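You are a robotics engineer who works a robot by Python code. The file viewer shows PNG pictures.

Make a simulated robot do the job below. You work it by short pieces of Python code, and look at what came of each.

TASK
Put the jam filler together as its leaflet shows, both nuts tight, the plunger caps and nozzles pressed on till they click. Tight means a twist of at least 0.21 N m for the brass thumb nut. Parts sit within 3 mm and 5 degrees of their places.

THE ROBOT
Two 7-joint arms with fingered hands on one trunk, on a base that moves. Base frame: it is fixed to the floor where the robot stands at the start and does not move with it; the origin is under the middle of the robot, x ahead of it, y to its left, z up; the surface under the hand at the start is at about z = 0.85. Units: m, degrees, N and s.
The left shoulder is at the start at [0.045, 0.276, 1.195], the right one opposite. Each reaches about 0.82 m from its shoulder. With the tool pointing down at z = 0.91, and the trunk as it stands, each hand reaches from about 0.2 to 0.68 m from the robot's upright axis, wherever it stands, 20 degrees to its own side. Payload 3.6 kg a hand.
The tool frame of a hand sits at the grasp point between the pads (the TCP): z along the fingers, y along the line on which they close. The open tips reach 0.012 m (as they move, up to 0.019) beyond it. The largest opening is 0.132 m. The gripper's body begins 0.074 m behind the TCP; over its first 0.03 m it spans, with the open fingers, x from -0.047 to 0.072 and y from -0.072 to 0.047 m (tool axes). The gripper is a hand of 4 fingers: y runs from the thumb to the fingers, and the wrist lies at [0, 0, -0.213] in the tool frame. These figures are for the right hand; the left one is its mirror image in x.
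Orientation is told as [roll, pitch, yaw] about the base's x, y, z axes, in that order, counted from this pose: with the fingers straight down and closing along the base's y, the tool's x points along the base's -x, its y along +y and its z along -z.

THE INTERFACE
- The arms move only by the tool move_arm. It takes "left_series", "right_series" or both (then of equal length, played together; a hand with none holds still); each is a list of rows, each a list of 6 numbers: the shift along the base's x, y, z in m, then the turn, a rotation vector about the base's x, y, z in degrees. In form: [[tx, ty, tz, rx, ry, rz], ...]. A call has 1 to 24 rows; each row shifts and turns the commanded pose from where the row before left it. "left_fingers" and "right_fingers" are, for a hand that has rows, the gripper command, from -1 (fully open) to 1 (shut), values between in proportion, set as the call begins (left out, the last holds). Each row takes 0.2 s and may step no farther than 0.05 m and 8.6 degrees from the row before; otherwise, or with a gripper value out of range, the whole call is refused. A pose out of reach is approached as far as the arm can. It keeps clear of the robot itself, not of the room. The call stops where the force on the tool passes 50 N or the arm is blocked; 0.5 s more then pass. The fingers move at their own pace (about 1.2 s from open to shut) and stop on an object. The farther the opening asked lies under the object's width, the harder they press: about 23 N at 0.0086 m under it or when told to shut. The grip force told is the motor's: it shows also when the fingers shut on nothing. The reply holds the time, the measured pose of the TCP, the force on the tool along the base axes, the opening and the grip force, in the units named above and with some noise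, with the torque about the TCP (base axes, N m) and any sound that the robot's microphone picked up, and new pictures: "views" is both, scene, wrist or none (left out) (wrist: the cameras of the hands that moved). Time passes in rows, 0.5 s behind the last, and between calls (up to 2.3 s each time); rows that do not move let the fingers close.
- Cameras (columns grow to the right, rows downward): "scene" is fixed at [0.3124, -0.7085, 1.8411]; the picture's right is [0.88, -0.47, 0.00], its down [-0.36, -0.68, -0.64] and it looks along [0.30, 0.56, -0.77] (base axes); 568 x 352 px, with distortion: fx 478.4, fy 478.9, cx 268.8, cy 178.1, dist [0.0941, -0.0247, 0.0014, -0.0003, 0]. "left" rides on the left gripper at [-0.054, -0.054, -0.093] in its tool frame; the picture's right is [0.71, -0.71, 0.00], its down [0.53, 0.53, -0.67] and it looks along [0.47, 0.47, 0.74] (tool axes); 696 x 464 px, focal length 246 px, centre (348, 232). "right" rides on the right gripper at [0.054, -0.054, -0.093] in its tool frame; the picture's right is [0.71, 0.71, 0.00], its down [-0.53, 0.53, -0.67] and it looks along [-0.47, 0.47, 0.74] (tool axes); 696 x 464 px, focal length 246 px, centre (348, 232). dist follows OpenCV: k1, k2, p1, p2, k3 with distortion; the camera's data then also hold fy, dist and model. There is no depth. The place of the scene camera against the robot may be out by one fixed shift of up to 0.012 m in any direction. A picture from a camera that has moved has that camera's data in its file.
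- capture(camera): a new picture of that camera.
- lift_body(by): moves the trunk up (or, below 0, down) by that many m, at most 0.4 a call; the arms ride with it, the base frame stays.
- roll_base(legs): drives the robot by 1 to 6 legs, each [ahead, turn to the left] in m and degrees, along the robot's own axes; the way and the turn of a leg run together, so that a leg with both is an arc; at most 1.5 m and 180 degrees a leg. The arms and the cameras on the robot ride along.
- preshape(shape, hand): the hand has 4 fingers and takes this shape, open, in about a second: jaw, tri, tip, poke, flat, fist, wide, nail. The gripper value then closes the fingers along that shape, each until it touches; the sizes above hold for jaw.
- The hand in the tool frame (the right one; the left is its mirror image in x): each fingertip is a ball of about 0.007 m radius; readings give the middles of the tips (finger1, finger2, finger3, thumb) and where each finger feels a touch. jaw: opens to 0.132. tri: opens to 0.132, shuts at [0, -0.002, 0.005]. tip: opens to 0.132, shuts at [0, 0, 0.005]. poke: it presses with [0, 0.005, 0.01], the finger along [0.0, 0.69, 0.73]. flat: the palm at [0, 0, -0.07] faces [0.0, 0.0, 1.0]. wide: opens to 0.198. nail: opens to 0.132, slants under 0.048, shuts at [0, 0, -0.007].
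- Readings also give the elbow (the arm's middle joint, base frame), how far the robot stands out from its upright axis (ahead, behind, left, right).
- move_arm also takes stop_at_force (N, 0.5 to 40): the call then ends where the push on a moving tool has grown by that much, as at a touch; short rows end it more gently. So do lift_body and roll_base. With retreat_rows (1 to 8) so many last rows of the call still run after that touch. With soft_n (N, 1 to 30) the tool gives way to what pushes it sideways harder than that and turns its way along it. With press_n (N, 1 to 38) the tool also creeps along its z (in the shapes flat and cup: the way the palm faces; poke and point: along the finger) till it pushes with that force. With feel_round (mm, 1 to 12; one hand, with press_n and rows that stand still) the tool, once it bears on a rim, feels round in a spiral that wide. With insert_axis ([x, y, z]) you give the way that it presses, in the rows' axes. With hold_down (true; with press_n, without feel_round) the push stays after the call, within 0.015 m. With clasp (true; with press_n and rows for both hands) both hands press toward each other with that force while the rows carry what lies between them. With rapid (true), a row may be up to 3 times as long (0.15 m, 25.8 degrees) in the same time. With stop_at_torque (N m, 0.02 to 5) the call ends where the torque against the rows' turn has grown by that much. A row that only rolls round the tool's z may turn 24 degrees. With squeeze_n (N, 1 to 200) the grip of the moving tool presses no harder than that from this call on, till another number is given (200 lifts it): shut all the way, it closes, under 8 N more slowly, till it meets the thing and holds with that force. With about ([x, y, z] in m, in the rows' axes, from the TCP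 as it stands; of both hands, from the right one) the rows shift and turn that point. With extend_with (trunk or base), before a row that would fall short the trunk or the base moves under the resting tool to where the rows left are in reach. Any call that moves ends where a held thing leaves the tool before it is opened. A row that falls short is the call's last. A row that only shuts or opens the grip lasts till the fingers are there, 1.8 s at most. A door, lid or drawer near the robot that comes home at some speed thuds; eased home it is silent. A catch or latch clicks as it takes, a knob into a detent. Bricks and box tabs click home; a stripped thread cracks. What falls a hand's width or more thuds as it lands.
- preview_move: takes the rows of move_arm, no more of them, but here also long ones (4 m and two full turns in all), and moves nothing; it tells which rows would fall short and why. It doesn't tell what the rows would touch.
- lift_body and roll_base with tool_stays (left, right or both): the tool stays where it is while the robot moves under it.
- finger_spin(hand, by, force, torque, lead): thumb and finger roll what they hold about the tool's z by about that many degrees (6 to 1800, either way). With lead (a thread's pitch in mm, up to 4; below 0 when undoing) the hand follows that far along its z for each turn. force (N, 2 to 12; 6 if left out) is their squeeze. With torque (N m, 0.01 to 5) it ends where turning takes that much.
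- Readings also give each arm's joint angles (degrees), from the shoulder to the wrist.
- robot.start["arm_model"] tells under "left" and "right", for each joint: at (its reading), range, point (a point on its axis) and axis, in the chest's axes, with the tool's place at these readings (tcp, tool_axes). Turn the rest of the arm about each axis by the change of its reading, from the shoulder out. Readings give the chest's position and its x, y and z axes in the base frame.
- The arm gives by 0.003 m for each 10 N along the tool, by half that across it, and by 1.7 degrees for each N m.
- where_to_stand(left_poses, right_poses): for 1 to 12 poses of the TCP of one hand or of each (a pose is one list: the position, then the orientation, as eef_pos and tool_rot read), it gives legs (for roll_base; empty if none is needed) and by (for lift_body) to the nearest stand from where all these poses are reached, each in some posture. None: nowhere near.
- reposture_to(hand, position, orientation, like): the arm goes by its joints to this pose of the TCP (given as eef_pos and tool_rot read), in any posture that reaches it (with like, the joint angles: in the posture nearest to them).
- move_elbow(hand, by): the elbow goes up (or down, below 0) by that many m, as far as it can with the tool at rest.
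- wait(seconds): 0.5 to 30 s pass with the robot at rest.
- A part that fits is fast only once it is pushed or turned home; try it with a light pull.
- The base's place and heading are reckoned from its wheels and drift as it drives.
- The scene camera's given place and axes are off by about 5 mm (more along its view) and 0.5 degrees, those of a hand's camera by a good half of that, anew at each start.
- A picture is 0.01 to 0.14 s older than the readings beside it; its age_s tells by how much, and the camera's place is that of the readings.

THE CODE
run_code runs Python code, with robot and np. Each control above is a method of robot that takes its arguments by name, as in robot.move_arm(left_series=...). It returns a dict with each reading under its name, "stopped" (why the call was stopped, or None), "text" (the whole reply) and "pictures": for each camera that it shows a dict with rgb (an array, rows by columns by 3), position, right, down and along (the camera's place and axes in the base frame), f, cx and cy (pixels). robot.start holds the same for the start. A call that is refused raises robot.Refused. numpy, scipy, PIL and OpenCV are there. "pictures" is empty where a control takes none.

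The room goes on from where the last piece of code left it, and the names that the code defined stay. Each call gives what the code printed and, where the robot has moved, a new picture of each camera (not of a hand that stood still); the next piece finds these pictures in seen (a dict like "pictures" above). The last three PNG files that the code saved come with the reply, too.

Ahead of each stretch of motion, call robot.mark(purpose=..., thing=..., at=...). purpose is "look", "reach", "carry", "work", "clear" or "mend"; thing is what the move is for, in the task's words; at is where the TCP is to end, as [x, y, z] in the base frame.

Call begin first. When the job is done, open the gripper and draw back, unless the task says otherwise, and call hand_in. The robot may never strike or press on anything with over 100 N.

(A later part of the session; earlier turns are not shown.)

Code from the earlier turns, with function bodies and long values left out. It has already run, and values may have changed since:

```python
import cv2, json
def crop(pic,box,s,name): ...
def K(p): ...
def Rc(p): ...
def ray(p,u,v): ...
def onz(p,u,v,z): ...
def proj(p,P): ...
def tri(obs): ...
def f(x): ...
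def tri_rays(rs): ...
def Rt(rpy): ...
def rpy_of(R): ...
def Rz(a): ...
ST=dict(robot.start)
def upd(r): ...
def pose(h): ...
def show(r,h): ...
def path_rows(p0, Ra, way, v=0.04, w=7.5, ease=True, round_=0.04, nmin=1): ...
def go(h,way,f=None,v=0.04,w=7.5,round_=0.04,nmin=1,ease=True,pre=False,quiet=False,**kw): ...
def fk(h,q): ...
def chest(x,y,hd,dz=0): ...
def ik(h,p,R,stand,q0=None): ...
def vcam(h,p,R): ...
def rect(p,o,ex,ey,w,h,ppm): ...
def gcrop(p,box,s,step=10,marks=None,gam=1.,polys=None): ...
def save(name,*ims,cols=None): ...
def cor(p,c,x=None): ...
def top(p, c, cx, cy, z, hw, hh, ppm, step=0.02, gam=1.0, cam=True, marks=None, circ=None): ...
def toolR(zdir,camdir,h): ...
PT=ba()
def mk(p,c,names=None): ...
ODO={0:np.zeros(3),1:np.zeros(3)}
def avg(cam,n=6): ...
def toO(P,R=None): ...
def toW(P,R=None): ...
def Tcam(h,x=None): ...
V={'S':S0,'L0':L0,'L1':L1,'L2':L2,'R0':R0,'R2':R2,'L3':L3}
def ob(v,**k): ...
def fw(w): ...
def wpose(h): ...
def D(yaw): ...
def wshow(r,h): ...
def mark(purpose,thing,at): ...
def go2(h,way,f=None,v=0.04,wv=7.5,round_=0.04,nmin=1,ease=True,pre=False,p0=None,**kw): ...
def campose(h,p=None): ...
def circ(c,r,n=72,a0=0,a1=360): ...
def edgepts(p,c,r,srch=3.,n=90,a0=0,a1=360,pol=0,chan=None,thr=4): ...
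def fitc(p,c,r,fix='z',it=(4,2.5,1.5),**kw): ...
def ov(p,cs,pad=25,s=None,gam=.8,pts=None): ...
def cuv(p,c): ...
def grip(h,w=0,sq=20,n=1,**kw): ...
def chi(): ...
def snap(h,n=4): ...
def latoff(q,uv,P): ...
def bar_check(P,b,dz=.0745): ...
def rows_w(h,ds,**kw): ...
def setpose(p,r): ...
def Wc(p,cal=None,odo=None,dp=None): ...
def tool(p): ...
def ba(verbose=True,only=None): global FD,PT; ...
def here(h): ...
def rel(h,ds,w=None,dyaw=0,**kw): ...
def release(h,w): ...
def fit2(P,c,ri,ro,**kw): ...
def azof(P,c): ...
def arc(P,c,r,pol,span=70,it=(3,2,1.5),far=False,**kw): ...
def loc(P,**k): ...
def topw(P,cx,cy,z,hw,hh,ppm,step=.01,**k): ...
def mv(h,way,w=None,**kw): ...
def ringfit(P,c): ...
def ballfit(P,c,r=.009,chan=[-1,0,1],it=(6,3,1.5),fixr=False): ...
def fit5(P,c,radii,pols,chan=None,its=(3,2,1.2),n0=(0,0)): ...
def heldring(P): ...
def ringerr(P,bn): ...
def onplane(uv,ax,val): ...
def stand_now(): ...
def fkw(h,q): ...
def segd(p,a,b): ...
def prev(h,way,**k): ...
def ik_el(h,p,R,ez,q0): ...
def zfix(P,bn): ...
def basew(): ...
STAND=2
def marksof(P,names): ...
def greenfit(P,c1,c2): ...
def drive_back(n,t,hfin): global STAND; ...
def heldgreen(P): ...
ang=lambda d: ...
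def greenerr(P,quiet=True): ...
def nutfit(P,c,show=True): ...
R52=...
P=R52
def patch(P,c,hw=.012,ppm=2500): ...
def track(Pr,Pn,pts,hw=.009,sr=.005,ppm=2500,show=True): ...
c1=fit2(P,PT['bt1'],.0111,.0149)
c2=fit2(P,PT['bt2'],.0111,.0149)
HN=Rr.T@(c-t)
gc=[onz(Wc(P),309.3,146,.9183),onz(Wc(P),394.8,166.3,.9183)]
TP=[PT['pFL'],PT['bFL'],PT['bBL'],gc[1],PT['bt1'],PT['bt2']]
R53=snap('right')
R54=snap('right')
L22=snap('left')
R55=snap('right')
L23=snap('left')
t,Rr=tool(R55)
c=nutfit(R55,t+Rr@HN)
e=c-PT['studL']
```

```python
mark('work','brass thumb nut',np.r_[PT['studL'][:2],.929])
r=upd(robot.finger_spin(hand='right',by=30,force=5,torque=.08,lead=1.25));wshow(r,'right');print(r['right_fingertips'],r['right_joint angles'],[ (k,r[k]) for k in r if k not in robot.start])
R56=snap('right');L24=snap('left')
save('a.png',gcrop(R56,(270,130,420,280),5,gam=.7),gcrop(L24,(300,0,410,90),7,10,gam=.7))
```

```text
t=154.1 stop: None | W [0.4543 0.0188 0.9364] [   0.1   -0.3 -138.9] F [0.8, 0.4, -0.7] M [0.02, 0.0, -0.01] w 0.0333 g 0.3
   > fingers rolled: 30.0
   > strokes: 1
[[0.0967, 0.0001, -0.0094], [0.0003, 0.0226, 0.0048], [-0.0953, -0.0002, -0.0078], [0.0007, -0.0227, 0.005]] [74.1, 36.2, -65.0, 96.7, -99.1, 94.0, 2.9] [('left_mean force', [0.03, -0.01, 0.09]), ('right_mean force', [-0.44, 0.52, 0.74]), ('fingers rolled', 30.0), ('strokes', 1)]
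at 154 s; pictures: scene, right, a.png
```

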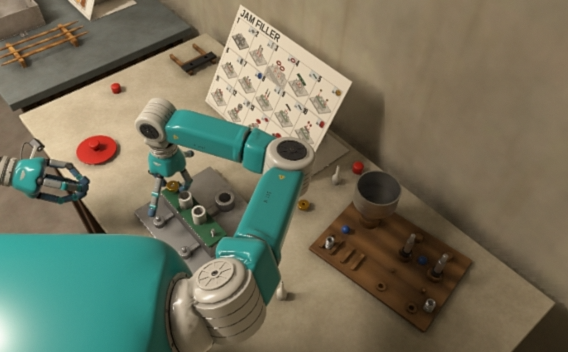

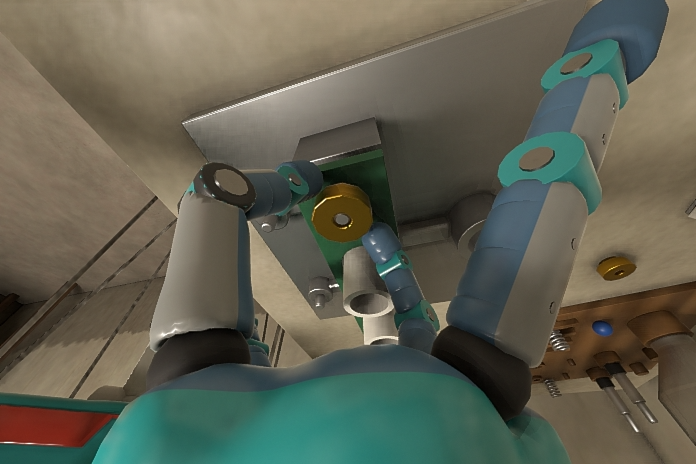

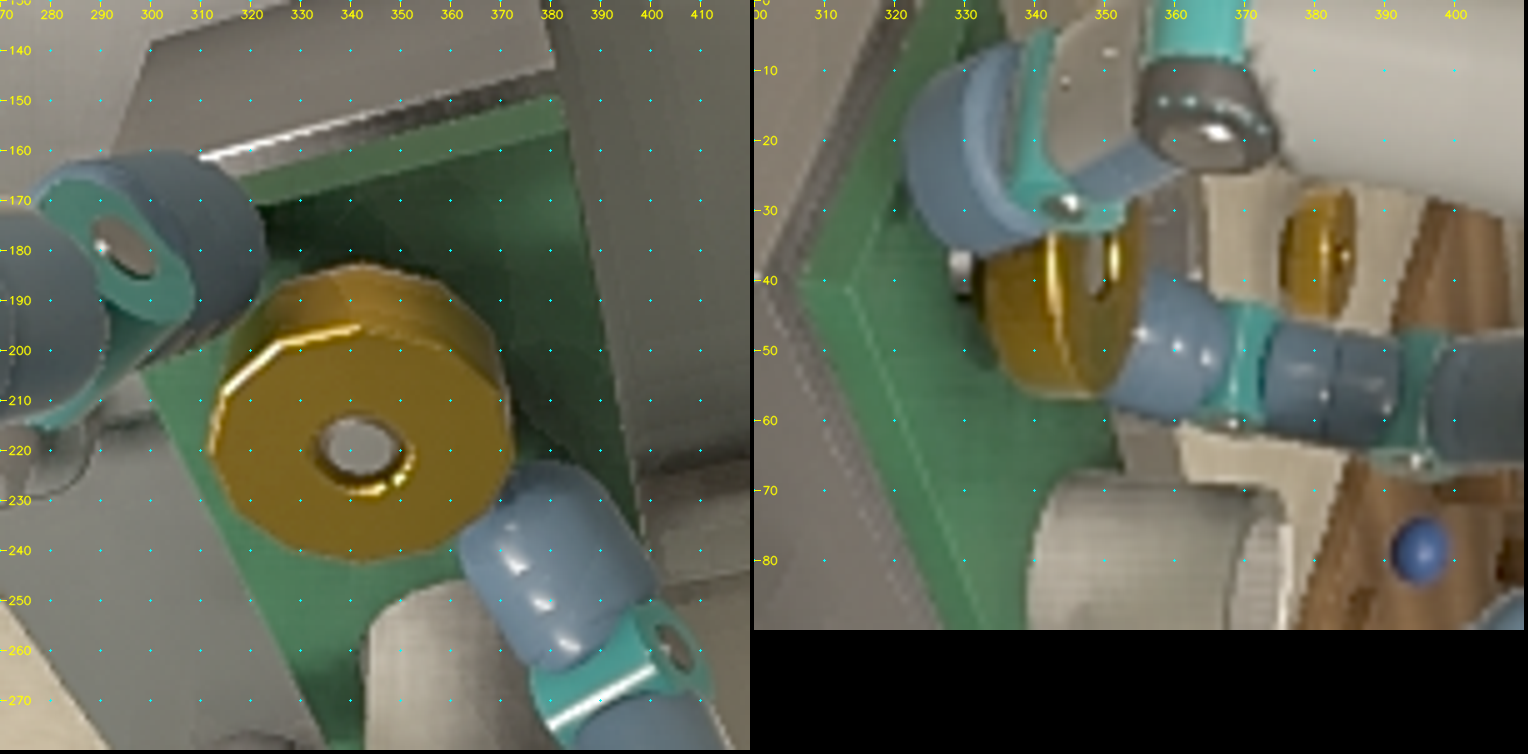

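```python
p0=toW(here('right')[0]);S_=PT['studL']
mark('work','brass thumb nut',np.r_[S_[:2],.95])
r=mv('right',[(p0+[0,0,.03],D(222)),(np.r_[S_[:2],.985],D(240))],w=.045,round_=.01)
r=upd(robot.preshape(shape='jaw',hand='right'))
def roll(h,deg,step=24,w=None,ease=True,**kw):
    n=int(np.ceil(abs(deg)/step+(1 if ease and abs(deg)>step else 0)));wt=np.ones(n)
    if ease and n>=3: wt[0]=wt[-1]=.5
    z=-pose(h)[1][:,2];z=np.array([0,0,1.]) if z[2]>.9998 else z
    rows=[[0,0,0,*(z*deg*a/wt.sum())] for a in wt];rows=[[float(x) for x in q] for q in rows]
    if w is not None: kw[h+'_fingers']=fw(w)
    r=upd(robot.move_arm(**{h+'_series':rows},**kw));wshow(r,h);return r
q7=ST['right_joint angles'][6];print(q7)
r=roll('right',q7+160,w=.011);print(r['right_joint angles'],r['right_fingertips'])
R57=snap('right');L25=snap('left')
save('a.png',gcrop(R57,(270,100,420,280),5,gam=.7),gcrop(L25,(300,0,410,90),7,10,gam=.7))
```

```text
t=155.5 stop: None | W [0.455  0.0196 0.9852] [  -0.3    0.  -120.2] F [0.3, 0.5, 0.3] M [0.03, 0.0, 0.0] w 0.0458 g 0.1
-14.6
t=158.5 stop: None | W [0.4523 0.0206 0.988 ] [ 0.1  0.3 25.3] F [-0.2, -0.3, -0.1] M [-0.01, -0.01, 0.03] w 0.0154 g 0.3
[81.2, 38.7, -65.8, 97.3, -91.9, 94.6, -160.4] [[0.0147, 0.0006, 0.0055], [-0.0001, 0.0132, 0.0056], [-0.0135, -0.0004, 0.0059], [0.0007, -0.0159, 0.0048]]
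at 158 s; pictures: scene, right, a.png
```

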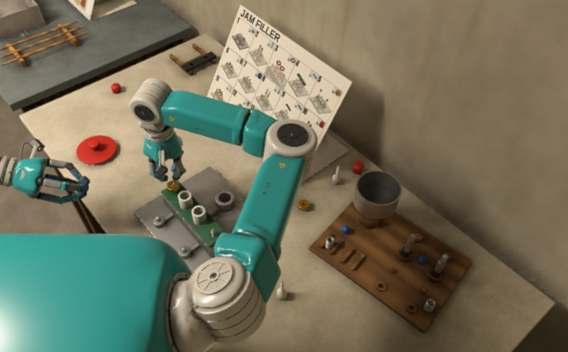

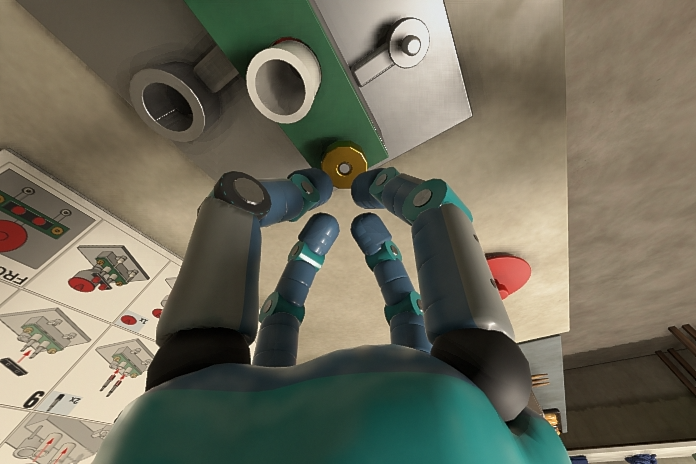

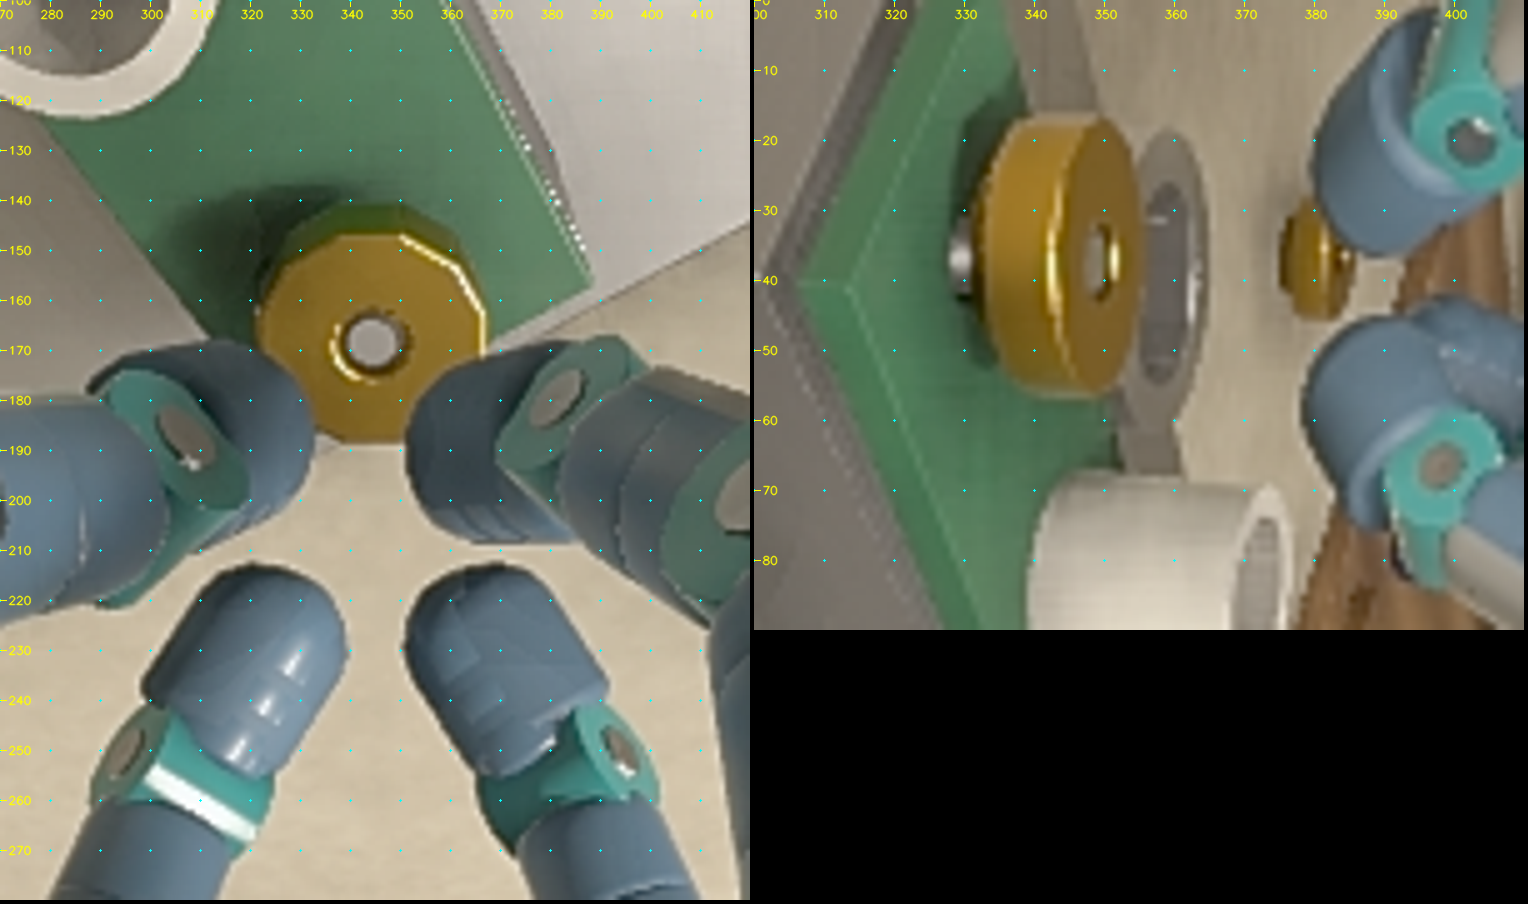

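```python
import inspect
R58=snap('right');L26=snap('left')
print(tool(R58), ST['right_gripper_width'])
print({k:v for k,v in ST.items() if k.startswith('right')})
save('a.png',gcrop(R58,(0,0,696,464),1.5,50))
save('b.png',gcrop(L26,(0,0,696,464),1.5,50))
save('c.png',gcrop(L26,(290,0,420,110),8,10))
```

```text
(array([0.4519, 0.021 , 0.9869]), array([[-0.904 , -0.4274, -0.0059],
       [-0.4274,  0.9041, -0.0005],
       [ 0.0056,  0.002 , -1.    ]])) 0.0154
{'right_eef_pos': [0.4543, 0.0321, 0.988], 'right_tool_rot': [0.1, 0.3, 27.2], 'right_ft_force': [-0.2, -0.3, -0.1], 'right_moment': [-0.01, -0.01, 0.03], 'right_gripper_width': 0.0154, 'right_grip_force': 0.3, 'right_shape': 'jaw', 'right_fingertips': [[0.0147, 0.0006, 0.0055], [-0.0001, 0.0132, 0.0056], [-0.0135, -0.0004, 0.0059], [0.0007, -0.0159, 0.0048]], 'right_joint angles': [81.2, 38.7, -65.8, 97.3, -91.9, 94.6, -160.4], 'right_elbow': [0.6443, -0.1861, 1.177], "right joints allow a turn about the tool's z of": [330.0, -10.0], 'right_mean force': [-0.44, 0.52, 0.74], 'right_touch': [None, [0.0, 0.013, 0.0055], None, [0.0003, -0.0136, 0.0053]], 'right hand out of reach, approached as far as the arm can': 'row 16 (row 16: joint 1, 2 at its end (1 is at the shoulder); short by 0.032 m and 2.0 degrees)'}
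at 158 s; pictures: a.png, b.png, c.png
```

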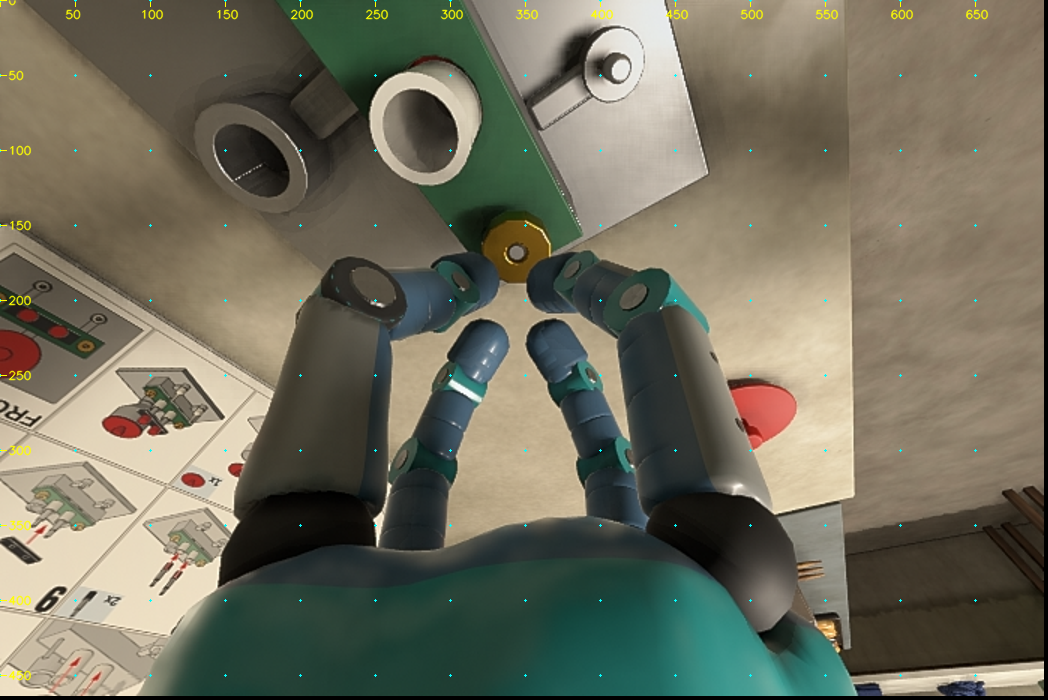

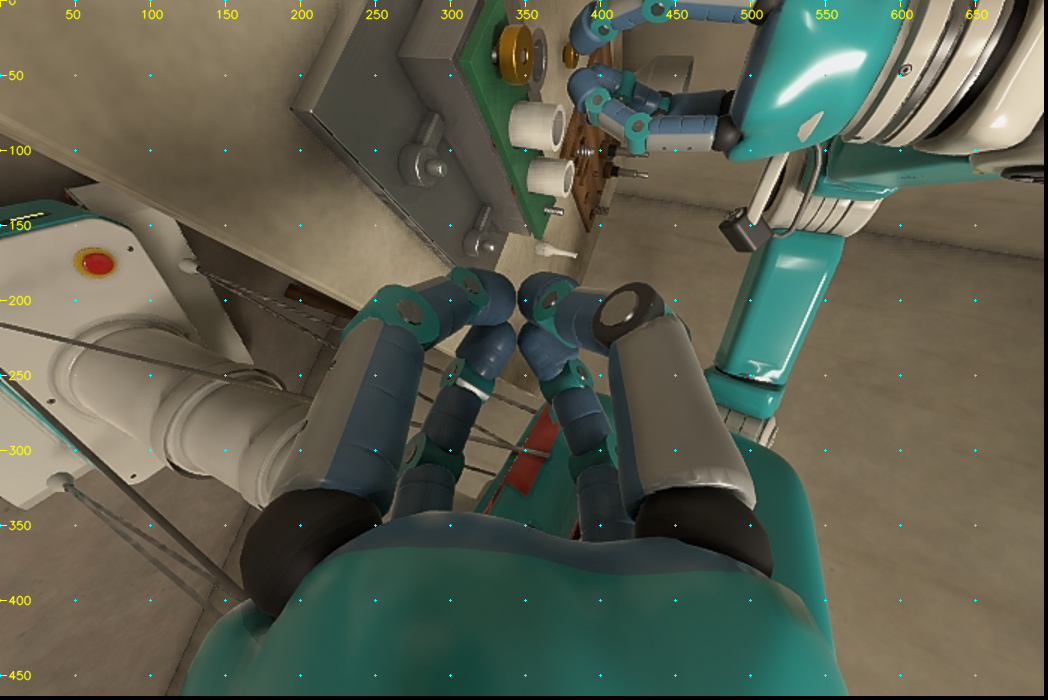

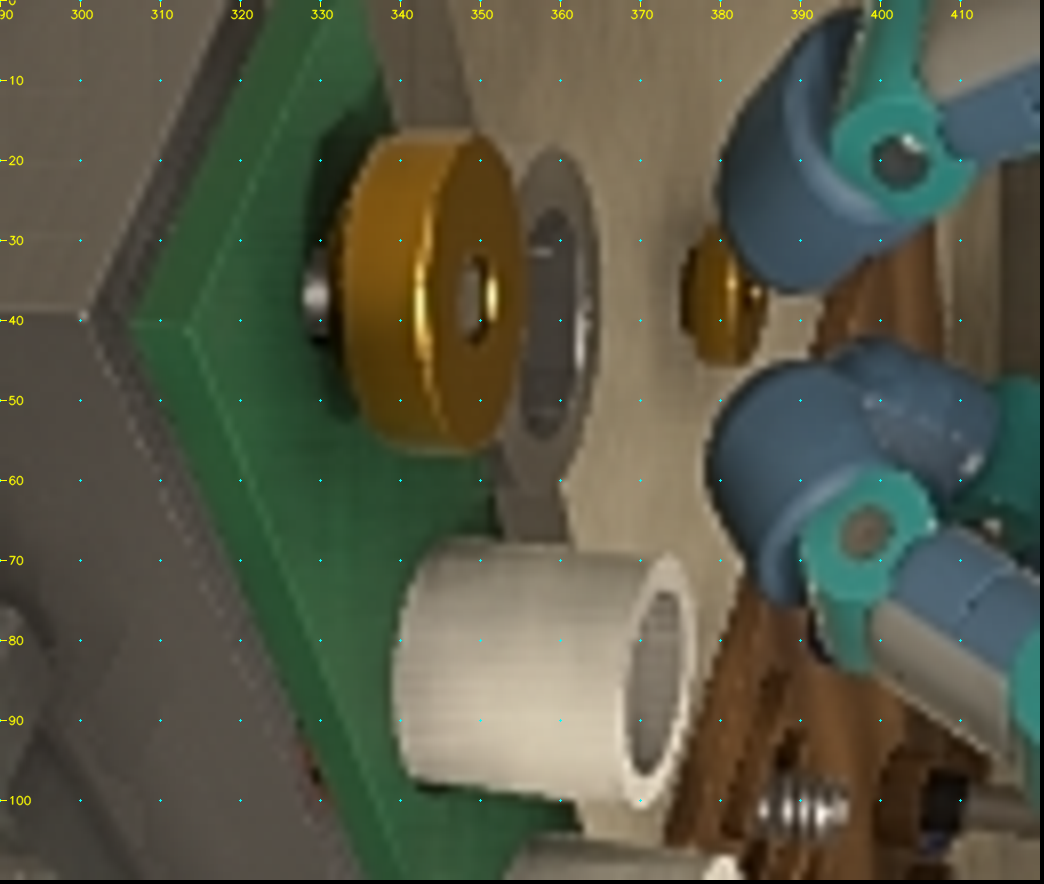

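```python
r=robot.capture(camera='right');print(r['text'])
c=nutfit(R58,[0.4532,0.0199,0.938]);print(c)
print(fit2(R58,np.r_[PT['b1'][:2],.951],.0111,.0149))
```

```text
taken
(array([0.4512, 0.0205, 0.938 ]), 0.01374, 49, 0.18) (array([0.4511, 0.0204, 0.938 ]), np.float64(0.004628162885131553), 87, 0.05)
[0.4512 0.0204 0.938 ]
(array([ 0.4626, -0.0327,  0.951 ]), array([ 0.4625, -0.0328,  0.9513]), (np.float64(0.01494), np.float64(0.01112), 81, 90, 0.03, 0.04))
at 158 s; pictures: none, as the robot has not moved
```

```python
h='right'
mark('work','brass nut on the left stud',[0.4532,0.0199,0.950])
p,R=tool(R58)
d=np.array([c[0]-p[0],c[1]-p[1],0.9535-p[2]]);print(d)
r=rows_w(h,[d*.3,d*.4,d*.2,d*.1],w=0.010)
print(r['right_fingertips'])
R59=snap('right');L27=snap('left')
print(tool(R59)[0])
save('a.png',gcrop(R59,(250,120,450,300),5,20))
save('c.png',gcrop(L27,(290,0,420,110),8,10))
```

```text
[-0.0008 -0.0006 -0.0334]
t=159.8 stop: None | W [0.4528 0.02   0.9524] [ 0.1  0.5 25.1] F [0.2, -0.3, 0.6] M [0.01, 0.02, -0.04] w 0.0114 g 0.1
[[0.0081, 0.0002, 0.0023], [0.0001, 0.0079, 0.0037], [-0.0082, 0.0001, 0.0034], [-0.0004, -0.0095, 0.0046]]
[0.4522 0.0202 0.9525]
at 160 s; pictures: scene, right, a.png, c.png
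```

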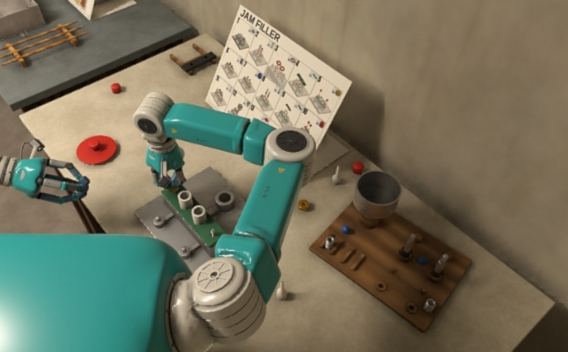

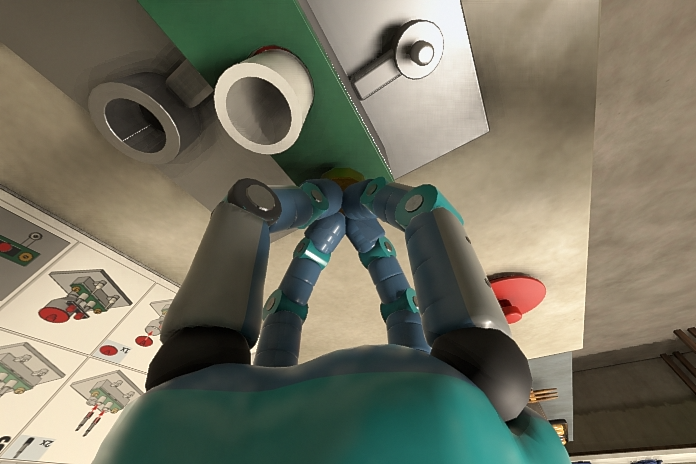

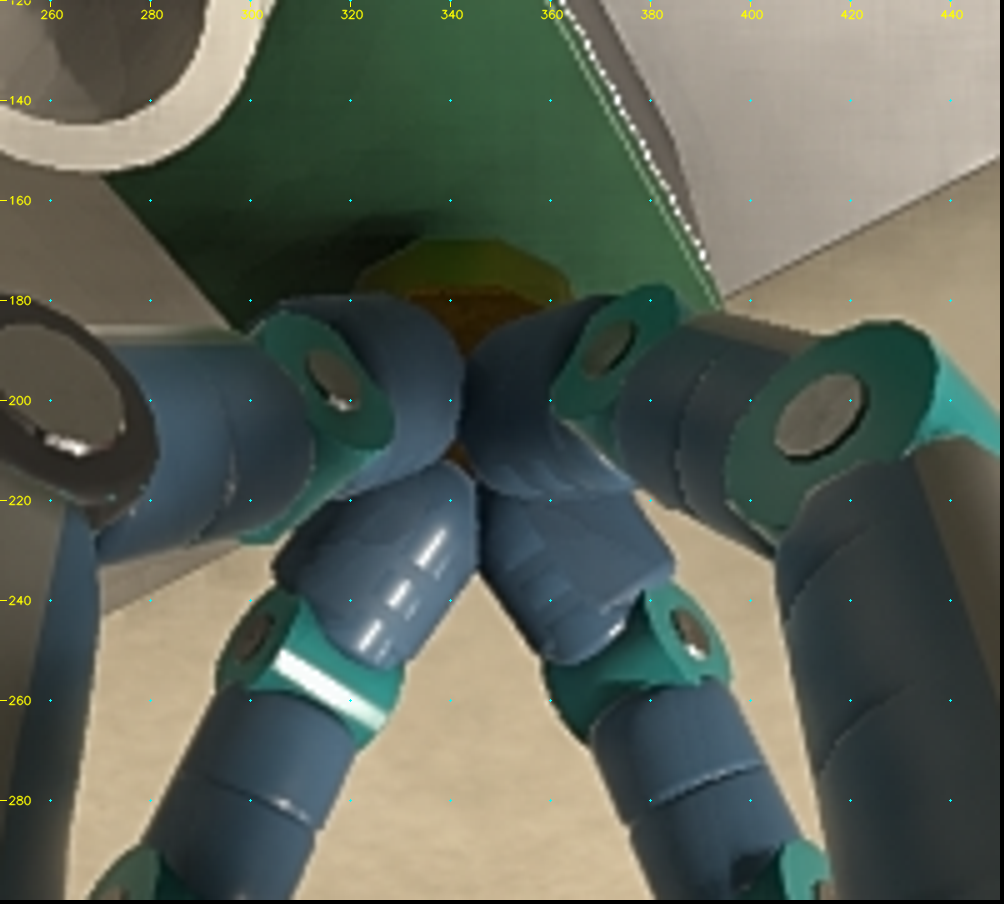

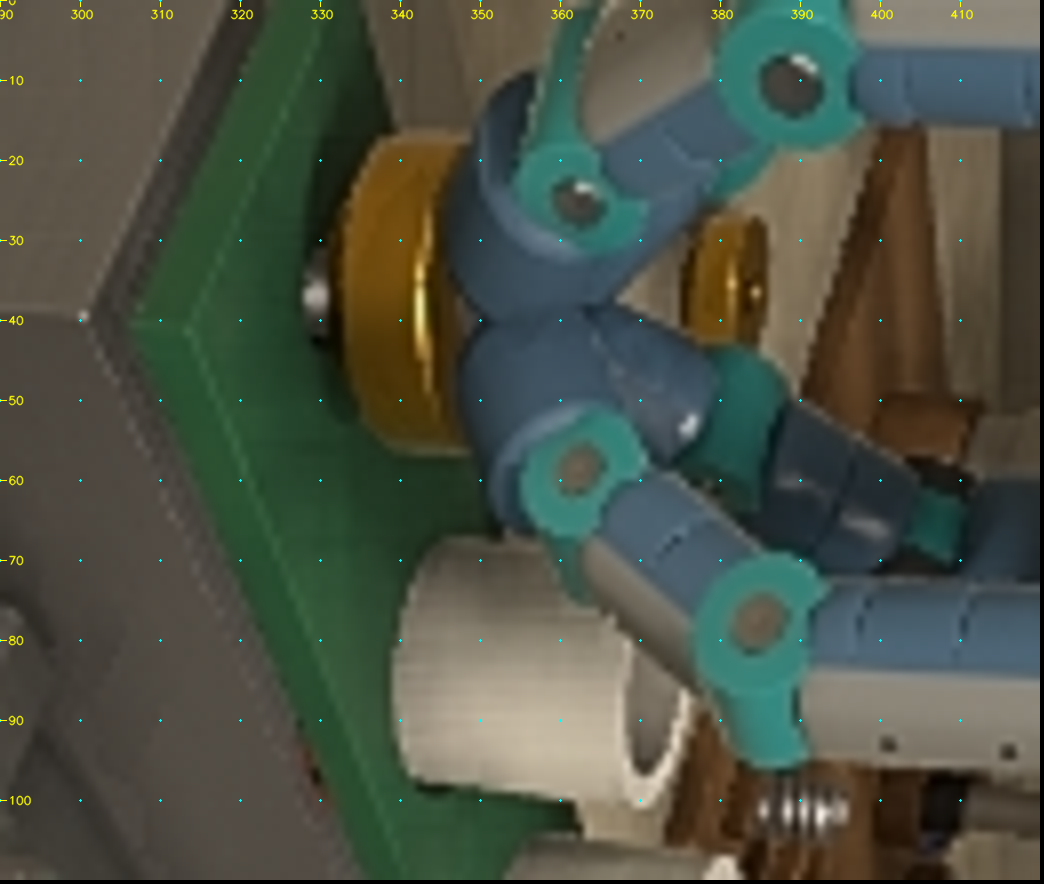

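```python
r=roll(h,-320,press_n=5)
print(r['right_fingertips'],r['right_joint angles'])
R60=snap('right');L28=snap('left')
print(tool(R60)[0])
save('c.png',gcrop(L28,(290,0,420,110),8,10))
```

```text
t=163.7 stop: None | W [0.4527 0.0205 0.9509] [ 0.2  0.2 65.1] F [-0.1, 1.0, 4.8] M [0.08, -0.03, 0.03] w 0.0096 g 0.0
    right_touch [None, None, [-0.0121, -0.0007, 0.0124], None]
[[0.0115, 0.0004, 0.0052], [0.0003, 0.0119, 0.0058], [-0.0127, 0.0, 0.0062], [0.0003, -0.0105, 0.0054]] [68.5, 32.1, -54.1, 96.4, -105.1, 103.7, 157.3]
[0.4526 0.021  0.9508]
at 164 s; pictures: scene, right, c.png
```

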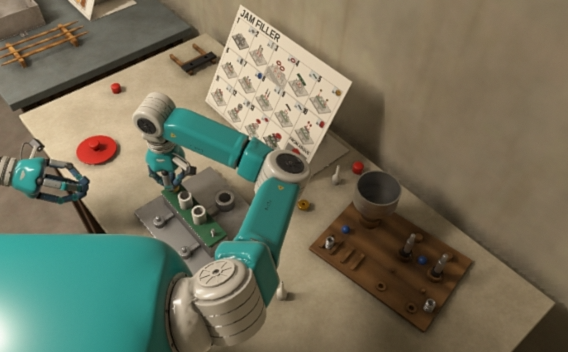

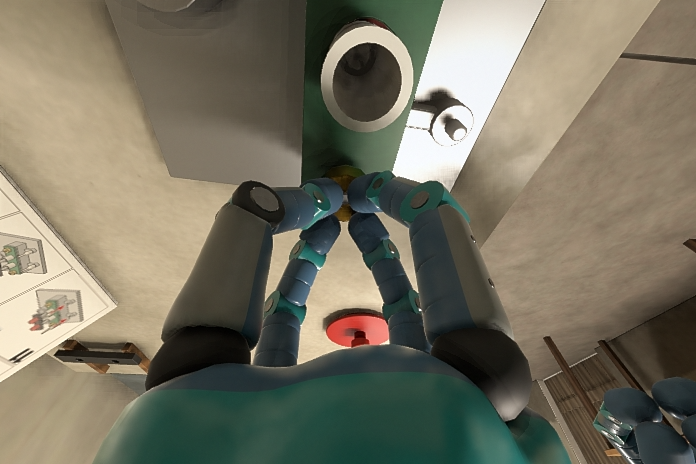

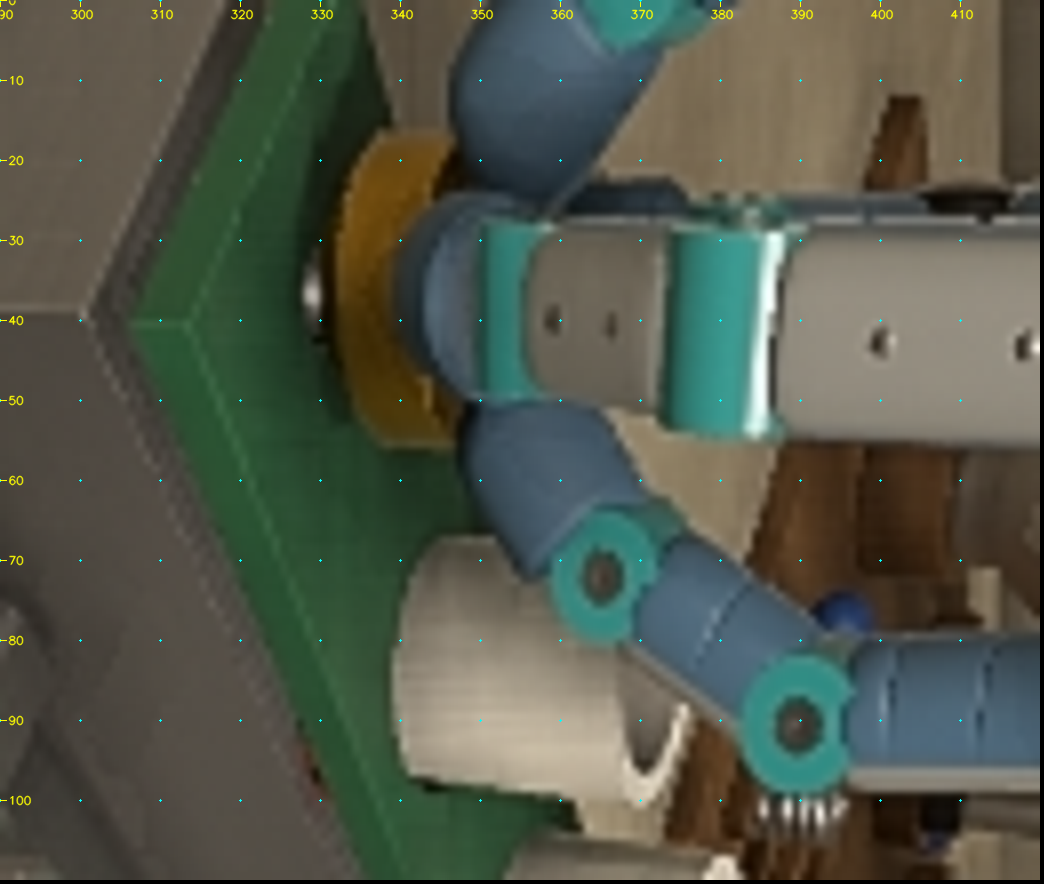

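```python
def nutedge(P,v0=22,v1=31,u0=318,u1=342):
    a=P['rgb'].astype(float);out=[]
    for v in list(range(v0,v1))+list(range(45,52)):
        s=(a[v,u0:u1,0]-a[v,u0:u1,1]);hi=np.percentile(s,85);lo=np.percentile(s,15);t=(hi+lo)/2
        i=np.argmax(s>t);out.append(u0+i-1+(t-s[i-1])/(s[i]-s[i-1]))
    return np.mean(out)
print(nutedge(L26),nutedge(L27),nutedge(L28))
def back(h,deg,up=.004,dn=.003,sh=(0,0),**kw):
    Q=Rz(-np.degrees(ODO[STAND][2]));s=Q@np.r_[sh,0]
    n=int(np.ceil(abs(deg)/24))+1;wt=np.ones(n);wt[0]=wt[-1]=.5
    rows=[[0,0,up,0,0,0]]+[[0,0,0,0,0,float(deg*a/wt.sum())] for a in wt]+[[float(s[0]),float(s[1]),-dn,0,0,0]]
    r=upd(robot.move_arm(**{h+'_series':rows},**kw));wshow(r,h);return r
for i in range(2):
    r=back(h,320)
    r=roll(h,-320,press_n=5);print(r['right_fingertips'],r['right_joint angles'])
    L29=snap('left');print('edge',nutedge(L29))
R61=snap('right')
save('c.png',gcrop(L29,(290,0,420,110),8,10))
```

```text
331.8949737328644 331.9855380253427 331.3852463508714
t=167.5 stop: None | W [0.4529 0.0199 0.9514] [-0.1  0.4 25.5] F [0.0, -0.3, 2.1] M [0.03, -0.04, -0.01] w 0.011 g 0.0
    right_touch [None, None, [-0.0109, 0.0002, 0.0136], None]
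t=171.4 stop: None | W [0.4535 0.0213 0.9505] [ 0.1  0.2 65.3] F [0.5, -0.2, 4.7] M [0.01, 0.06, 0.05] w 0.011 g 0.2
    right_touch [None, [0.0004, 0.0105, 0.0124], [-0.0103, -0.0012, 0.0133], [0.0047, -0.0138, 0.013]]
[[0.0115, 0.0004, 0.0052], [-0.0001, 0.0123, 0.005], [-0.0125, 0.0003, 0.005], [-0.0001, -0.0137, 0.0055]] [72.7, 35.1, -60.6, 96.9, -100.5, 98.0, 158.5]
edge 331.3865944298757
t=175.3 stop: None | W [0.4523 0.0195 0.9496] [-0.   0.5 25.1] F [0.7, 0.1, 0.7] M [0.01, -0.02, 0.0] w 0.0112 g 0.0
    right_touch [None, None, [-0.011, -0.0005, 0.0124], [-0.0024, -0.012, 0.0129]]
t=179.2 stop: None | W [0.4527 0.019  0.9492] [ 0.1  0.5 65.4] F [0.9, -1.4, 7.4] M [0.01, 0.01, 0.03] w 0.0105 g 0.0
    right_touch [[0.0105, 0.0001, 0.0127], [-0.001, 0.01, 0.0129], [-0.0114, -0.0004, 0.013], [0.0043, -0.0131, 0.0128]]
[[0.0109, 0.0004, 0.005], [-0.0001, 0.0123, 0.005], [-0.0125, 0.0003, 0.005], [0.0002, -0.0116, 0.0045]] [73.9, 35.6, -62.4, 96.4, -99.2, 96.8, 158.4]
edge 330.90435572240256
at 179 s; pictures: scene, c.png
```

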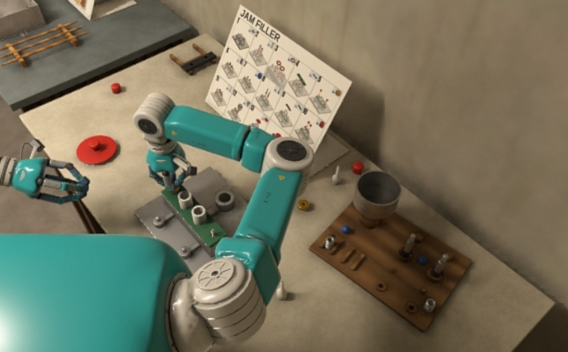

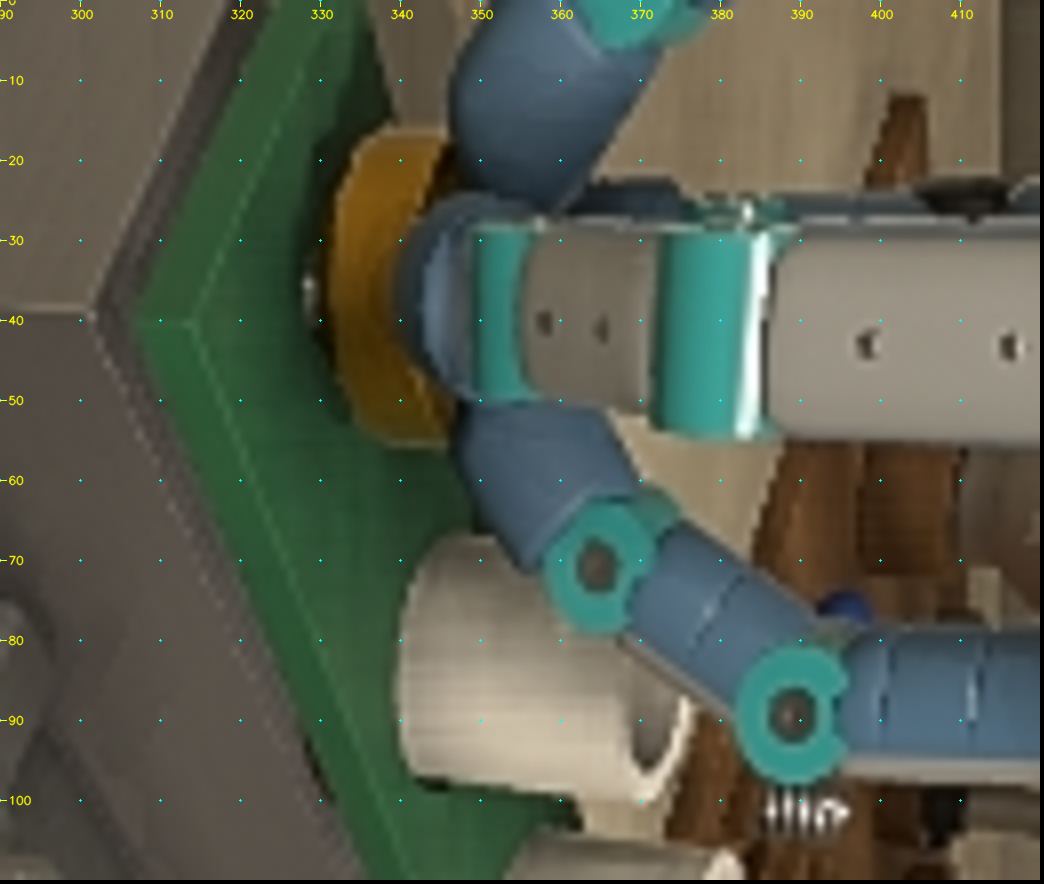

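```python
def shift(Pa,Pb,box,sr=3):
    g=lambda P:cv2.resize(P['rgb'].astype(np.float32),None,fx=4,fy=4,interpolation=cv2.INTER_CUBIC) 
    def crop(P,b): return cv2.resize(P['rgb'][b[1]:b[3],b[0]:b[2]].astype(np.float32),None,fx=8,fy=8,interpolation=cv2.INTER_CUBIC)
    a=crop(Pa,box);b=crop(Pb,(box[0]-sr,box[1]-sr,box[2]+sr,box[3]+sr))
    m=cv2.matchTemplate(b,a,cv2.TM_CCOEFF_NORMED);j,i=np.unravel_index(m.argmax(),m.shape)
    return np.array([i/8-sr,j/8-sr]),round(float(m.max()),3)
for P in (L27,L28,L29):
    print(shift(L26,P,(296,22,320,62)),shift(L26,P,(330,72,350,102)),shift(L26,P,(329,13,338,28)),shift(L26,P,(329,46,339,60)),nutedge(P))
q=Wc(L26);print(q['position'])
for z in (0.9183,0.928,0.938):
    e=np.array([0.4532,0.0199,z]);d=q['position']-e;d[2]=0;e=e+d/np.linalg.norm(d)*0.01374
    print(z,proj(q,e))
```

```text
(array([0.   , 0.125]), 0.988) (array([0.  , 0.25]), 0.983) (array([0., 0.]), 0.979) (array([ 0.   , -0.125]), 0.953) 331.9855380253427
(array([ 0.   , -0.125]), 0.981) (array([0., 0.]), 0.979) (array([-0.75 , -0.125]), 0.963) (array([-0.625, -0.125]), 0.957) 331.3852463508714
(array([ 0.125, -0.5  ]), 0.966) (array([ 0.25, -0.25]), 0.982) (array([-1.125, -1.   ]), 0.941) (array([-1.,  0.]), 0.963) 330.90435572240256
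[0.2268 0.1456 1.0585]
0.9183 [[322.3578  35.3678]]
0.928 [[331.965   35.7459]]
0.938 [[342.1566  36.1471]]
at 179 s; pictures: none, as the robot has not moved
```

```python
def nuth(P,ref=None):
    ref=ref or L26
    a=shift(ref,P,(296,22,320,62))[0];b=shift(ref,P,(330,72,350,102))[0]
    return round(nutedge(P)-(a[0]+b[0])/2,2)
print([nuth(P) for P in (L26,L27,L28,L29)])
r=back(h,320,up=.006,dn=.003,sh=(0.0003,0.0008))
L30=snap('left',6);print('after back',nuth(L30))
r=roll(h,-320,press_n=9);print(r['right_fingertips'],r['right_joint angles'])
L31=snap('left',6);print('after stroke',nuth(L31))
save('c.png',gcrop(L30,(290,0,390,110),6,10),gcrop(L31,(290,0,390,110),6,10))
```

```text
[np.float64(331.89), np.float64(331.99), np.float64(331.39), np.float64(330.72)]
t=183.1 stop: None | W [0.4526 0.0216 0.9509] [ 0.3  0.3 25.3] F [-0.1, 0.2, 0.3] M [0.0, 0.0, 0.01] w 0.009 g 0.0
after back 330.2
t=187.0 stop: None | W [0.455  0.0201 0.9488] [-0.1  0.1 65.1] F [1.9, -1.8, 10.0] M [-0.04, 0.0, 0.04] w 0.0103 g 0.0
    right_touch [[0.0102, 0.0, 0.0117], [0.0, 0.0087, 0.0123], [-0.0093, 0.0003, 0.0122], [0.0029, -0.0141, 0.0124]]
[[0.0114, -0.0007, 0.0054], [0.0004, 0.0097, 0.0052], [-0.0113, 0.0006, 0.0049], [0.0001, -0.0127, 0.0066]] [73.9, 35.6, -62.6, 96.5, -99.5, 96.3, 158.7]
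after stroke 329.74
at 187 s; pictures: scene, c.png
```

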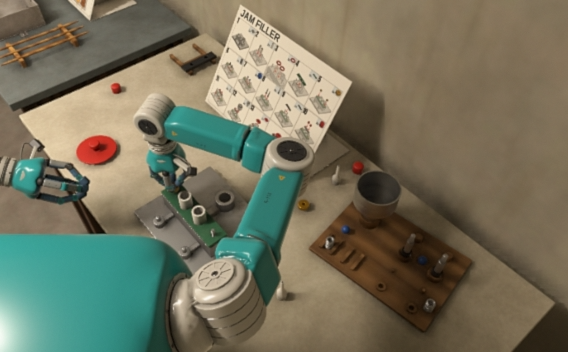

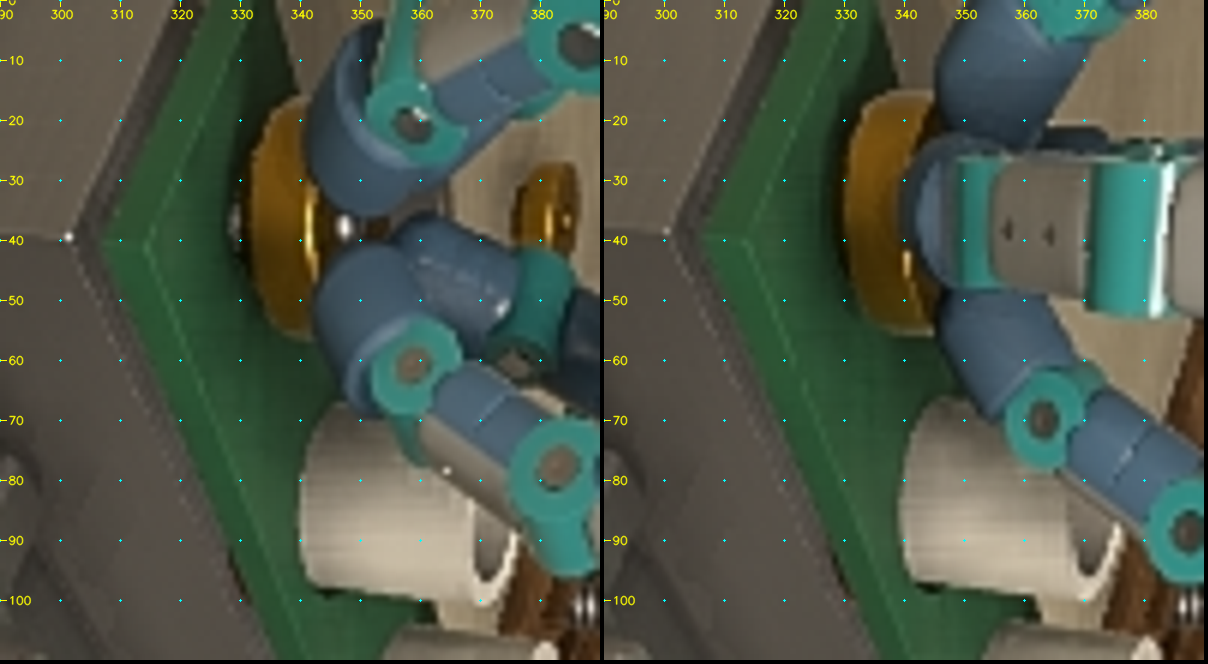

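```python
for i in range(3):
    r=back(h,320,up=.006,dn=.004)
    r=roll(h,-320,press_n=9);print(r['right_fingertips'],r['right_joint angles'])
    L32=snap('left',6);print('after stroke',nuth(L32))
    if r['stopped']: break
R62=snap('right')
save('c.png',gcrop(L31,(290,0,390,110),6,10),gcrop(L32,(290,0,390,110),6,10))
save('a.png',gcrop(R62,(250,0,450,300),3,20))
```

```text
t=190.8 stop: None | W [0.4535 0.0234 0.9488] [ 0.2  0.2 25.3] F [0.9, -0.1, 3.6] M [-0.04, -0.06, -0.03] w 0.0114 g 0.0
    right_touch [None, None, [-0.0098, -0.0014, 0.0129], [-0.0009, -0.0123, 0.0122]]
t=194.6 stop: None | W [0.4542 0.019  0.949 ] [-0.2  0.5 65.7] F [5.7, -5.0, 9.1] M [-0.09, -0.05, 0.04] w 0.0094 g 0.1
    right_touch [[0.012, 0.0016, 0.014], None, [-0.0123, 0.0001, 0.0124], None]
[[0.0128, 0.0006, 0.0058], [-0.0002, 0.0126, 0.0055], [-0.0132, -0.0001, 0.0059], [-0.0005, -0.0122, 0.0066]] [74.2, 35.7, -63.0, 96.2, -99.1, 96.4, 157.9]
after stroke 328.79
t=198.5 stop: None | W [0.4522 0.0226 0.9479] [ 0.1  0.4 25.5] F [0.6, 1.1, 3.3] M [-0.04, -0.04, -0.01] w 0.0097 g 0.0
    right_touch [None, [-0.0036, 0.0116, 0.0134], [-0.0104, -0.0008, 0.0134], [-0.0016, -0.0131, 0.0122]]
t=202.3 stop: None | W [0.4497 0.0219 0.9437] [ 0.4  0.5 66. ] F [-3.2, -2.8, 6.3] M [-0.03, 0.06, 0.03] w 0.0115 g 4.2
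    right_touch [[0.0044, -0.0031, 0.007], [0.0029, 0.0108, 0.012], None, [0.0, -0.0061, 0.0059]]
[[0.0074, -0.0004, 0.0014], [0.0002, 0.0121, 0.0047], [-0.0051, 0.0, 0.003], [-0.0007, -0.0087, 0.0028]] [73.7, 35.1, -62.8, 95.9, -99.4, 95.9, 157.8]
after stroke 327.7
t=203.8 stop: stopped in row 5 (right hand): the held thing left the tool; the commanded pose is now the measured one | W [0.4518 0.0219 0.9466] [  0.2   0.4 105.4] F [-0.2, -1.5, 2.8] M [0.01, 0.04, 0.0] w 0.0103 g 0.0
   > stopped in row 5 (right hand): the held thing left the tool; the commanded pose is now the measured one
    right_touch [[0.0104, -0.002, 0.0129], [-0.001, 0.0118, 0.013], [-0.0097, -0.0022, 0.0132], [-0.0022, -0.0121, 0.0131]]
t=205.2 stop: None | W [0.4493 0.0218 0.9474] [ 0.3  0.  44.6] F [-0.2, -1.4, 9.4] M [-0.11, 0.04, 0.02] w 0.0094 g 0.0
   > right hand out of reach, approached as far as the arm can: row 4 (row 4: joint 6, 7 at its end (1 is at the shoulder); short by 0.0 m and 19.0 degrees)
    right_touch [[0.0108, -0.0007, 0.0129], None, [-0.0105, -0.0019, 0.013], [-0.0001, -0.0108, 0.0116]]
[[0.0123, -0.0002, 0.0059], [0.0006, 0.0089, 0.0035], [-0.0117, -0.0011, 0.006], [0.0, -0.011, 0.0045]] [60.9, 25.2, -43.3, 96.0, -115.5, 113.0, 173.8]
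after stroke 327.83
at 205 s; pictures: scene, right, c.png, a.png
```

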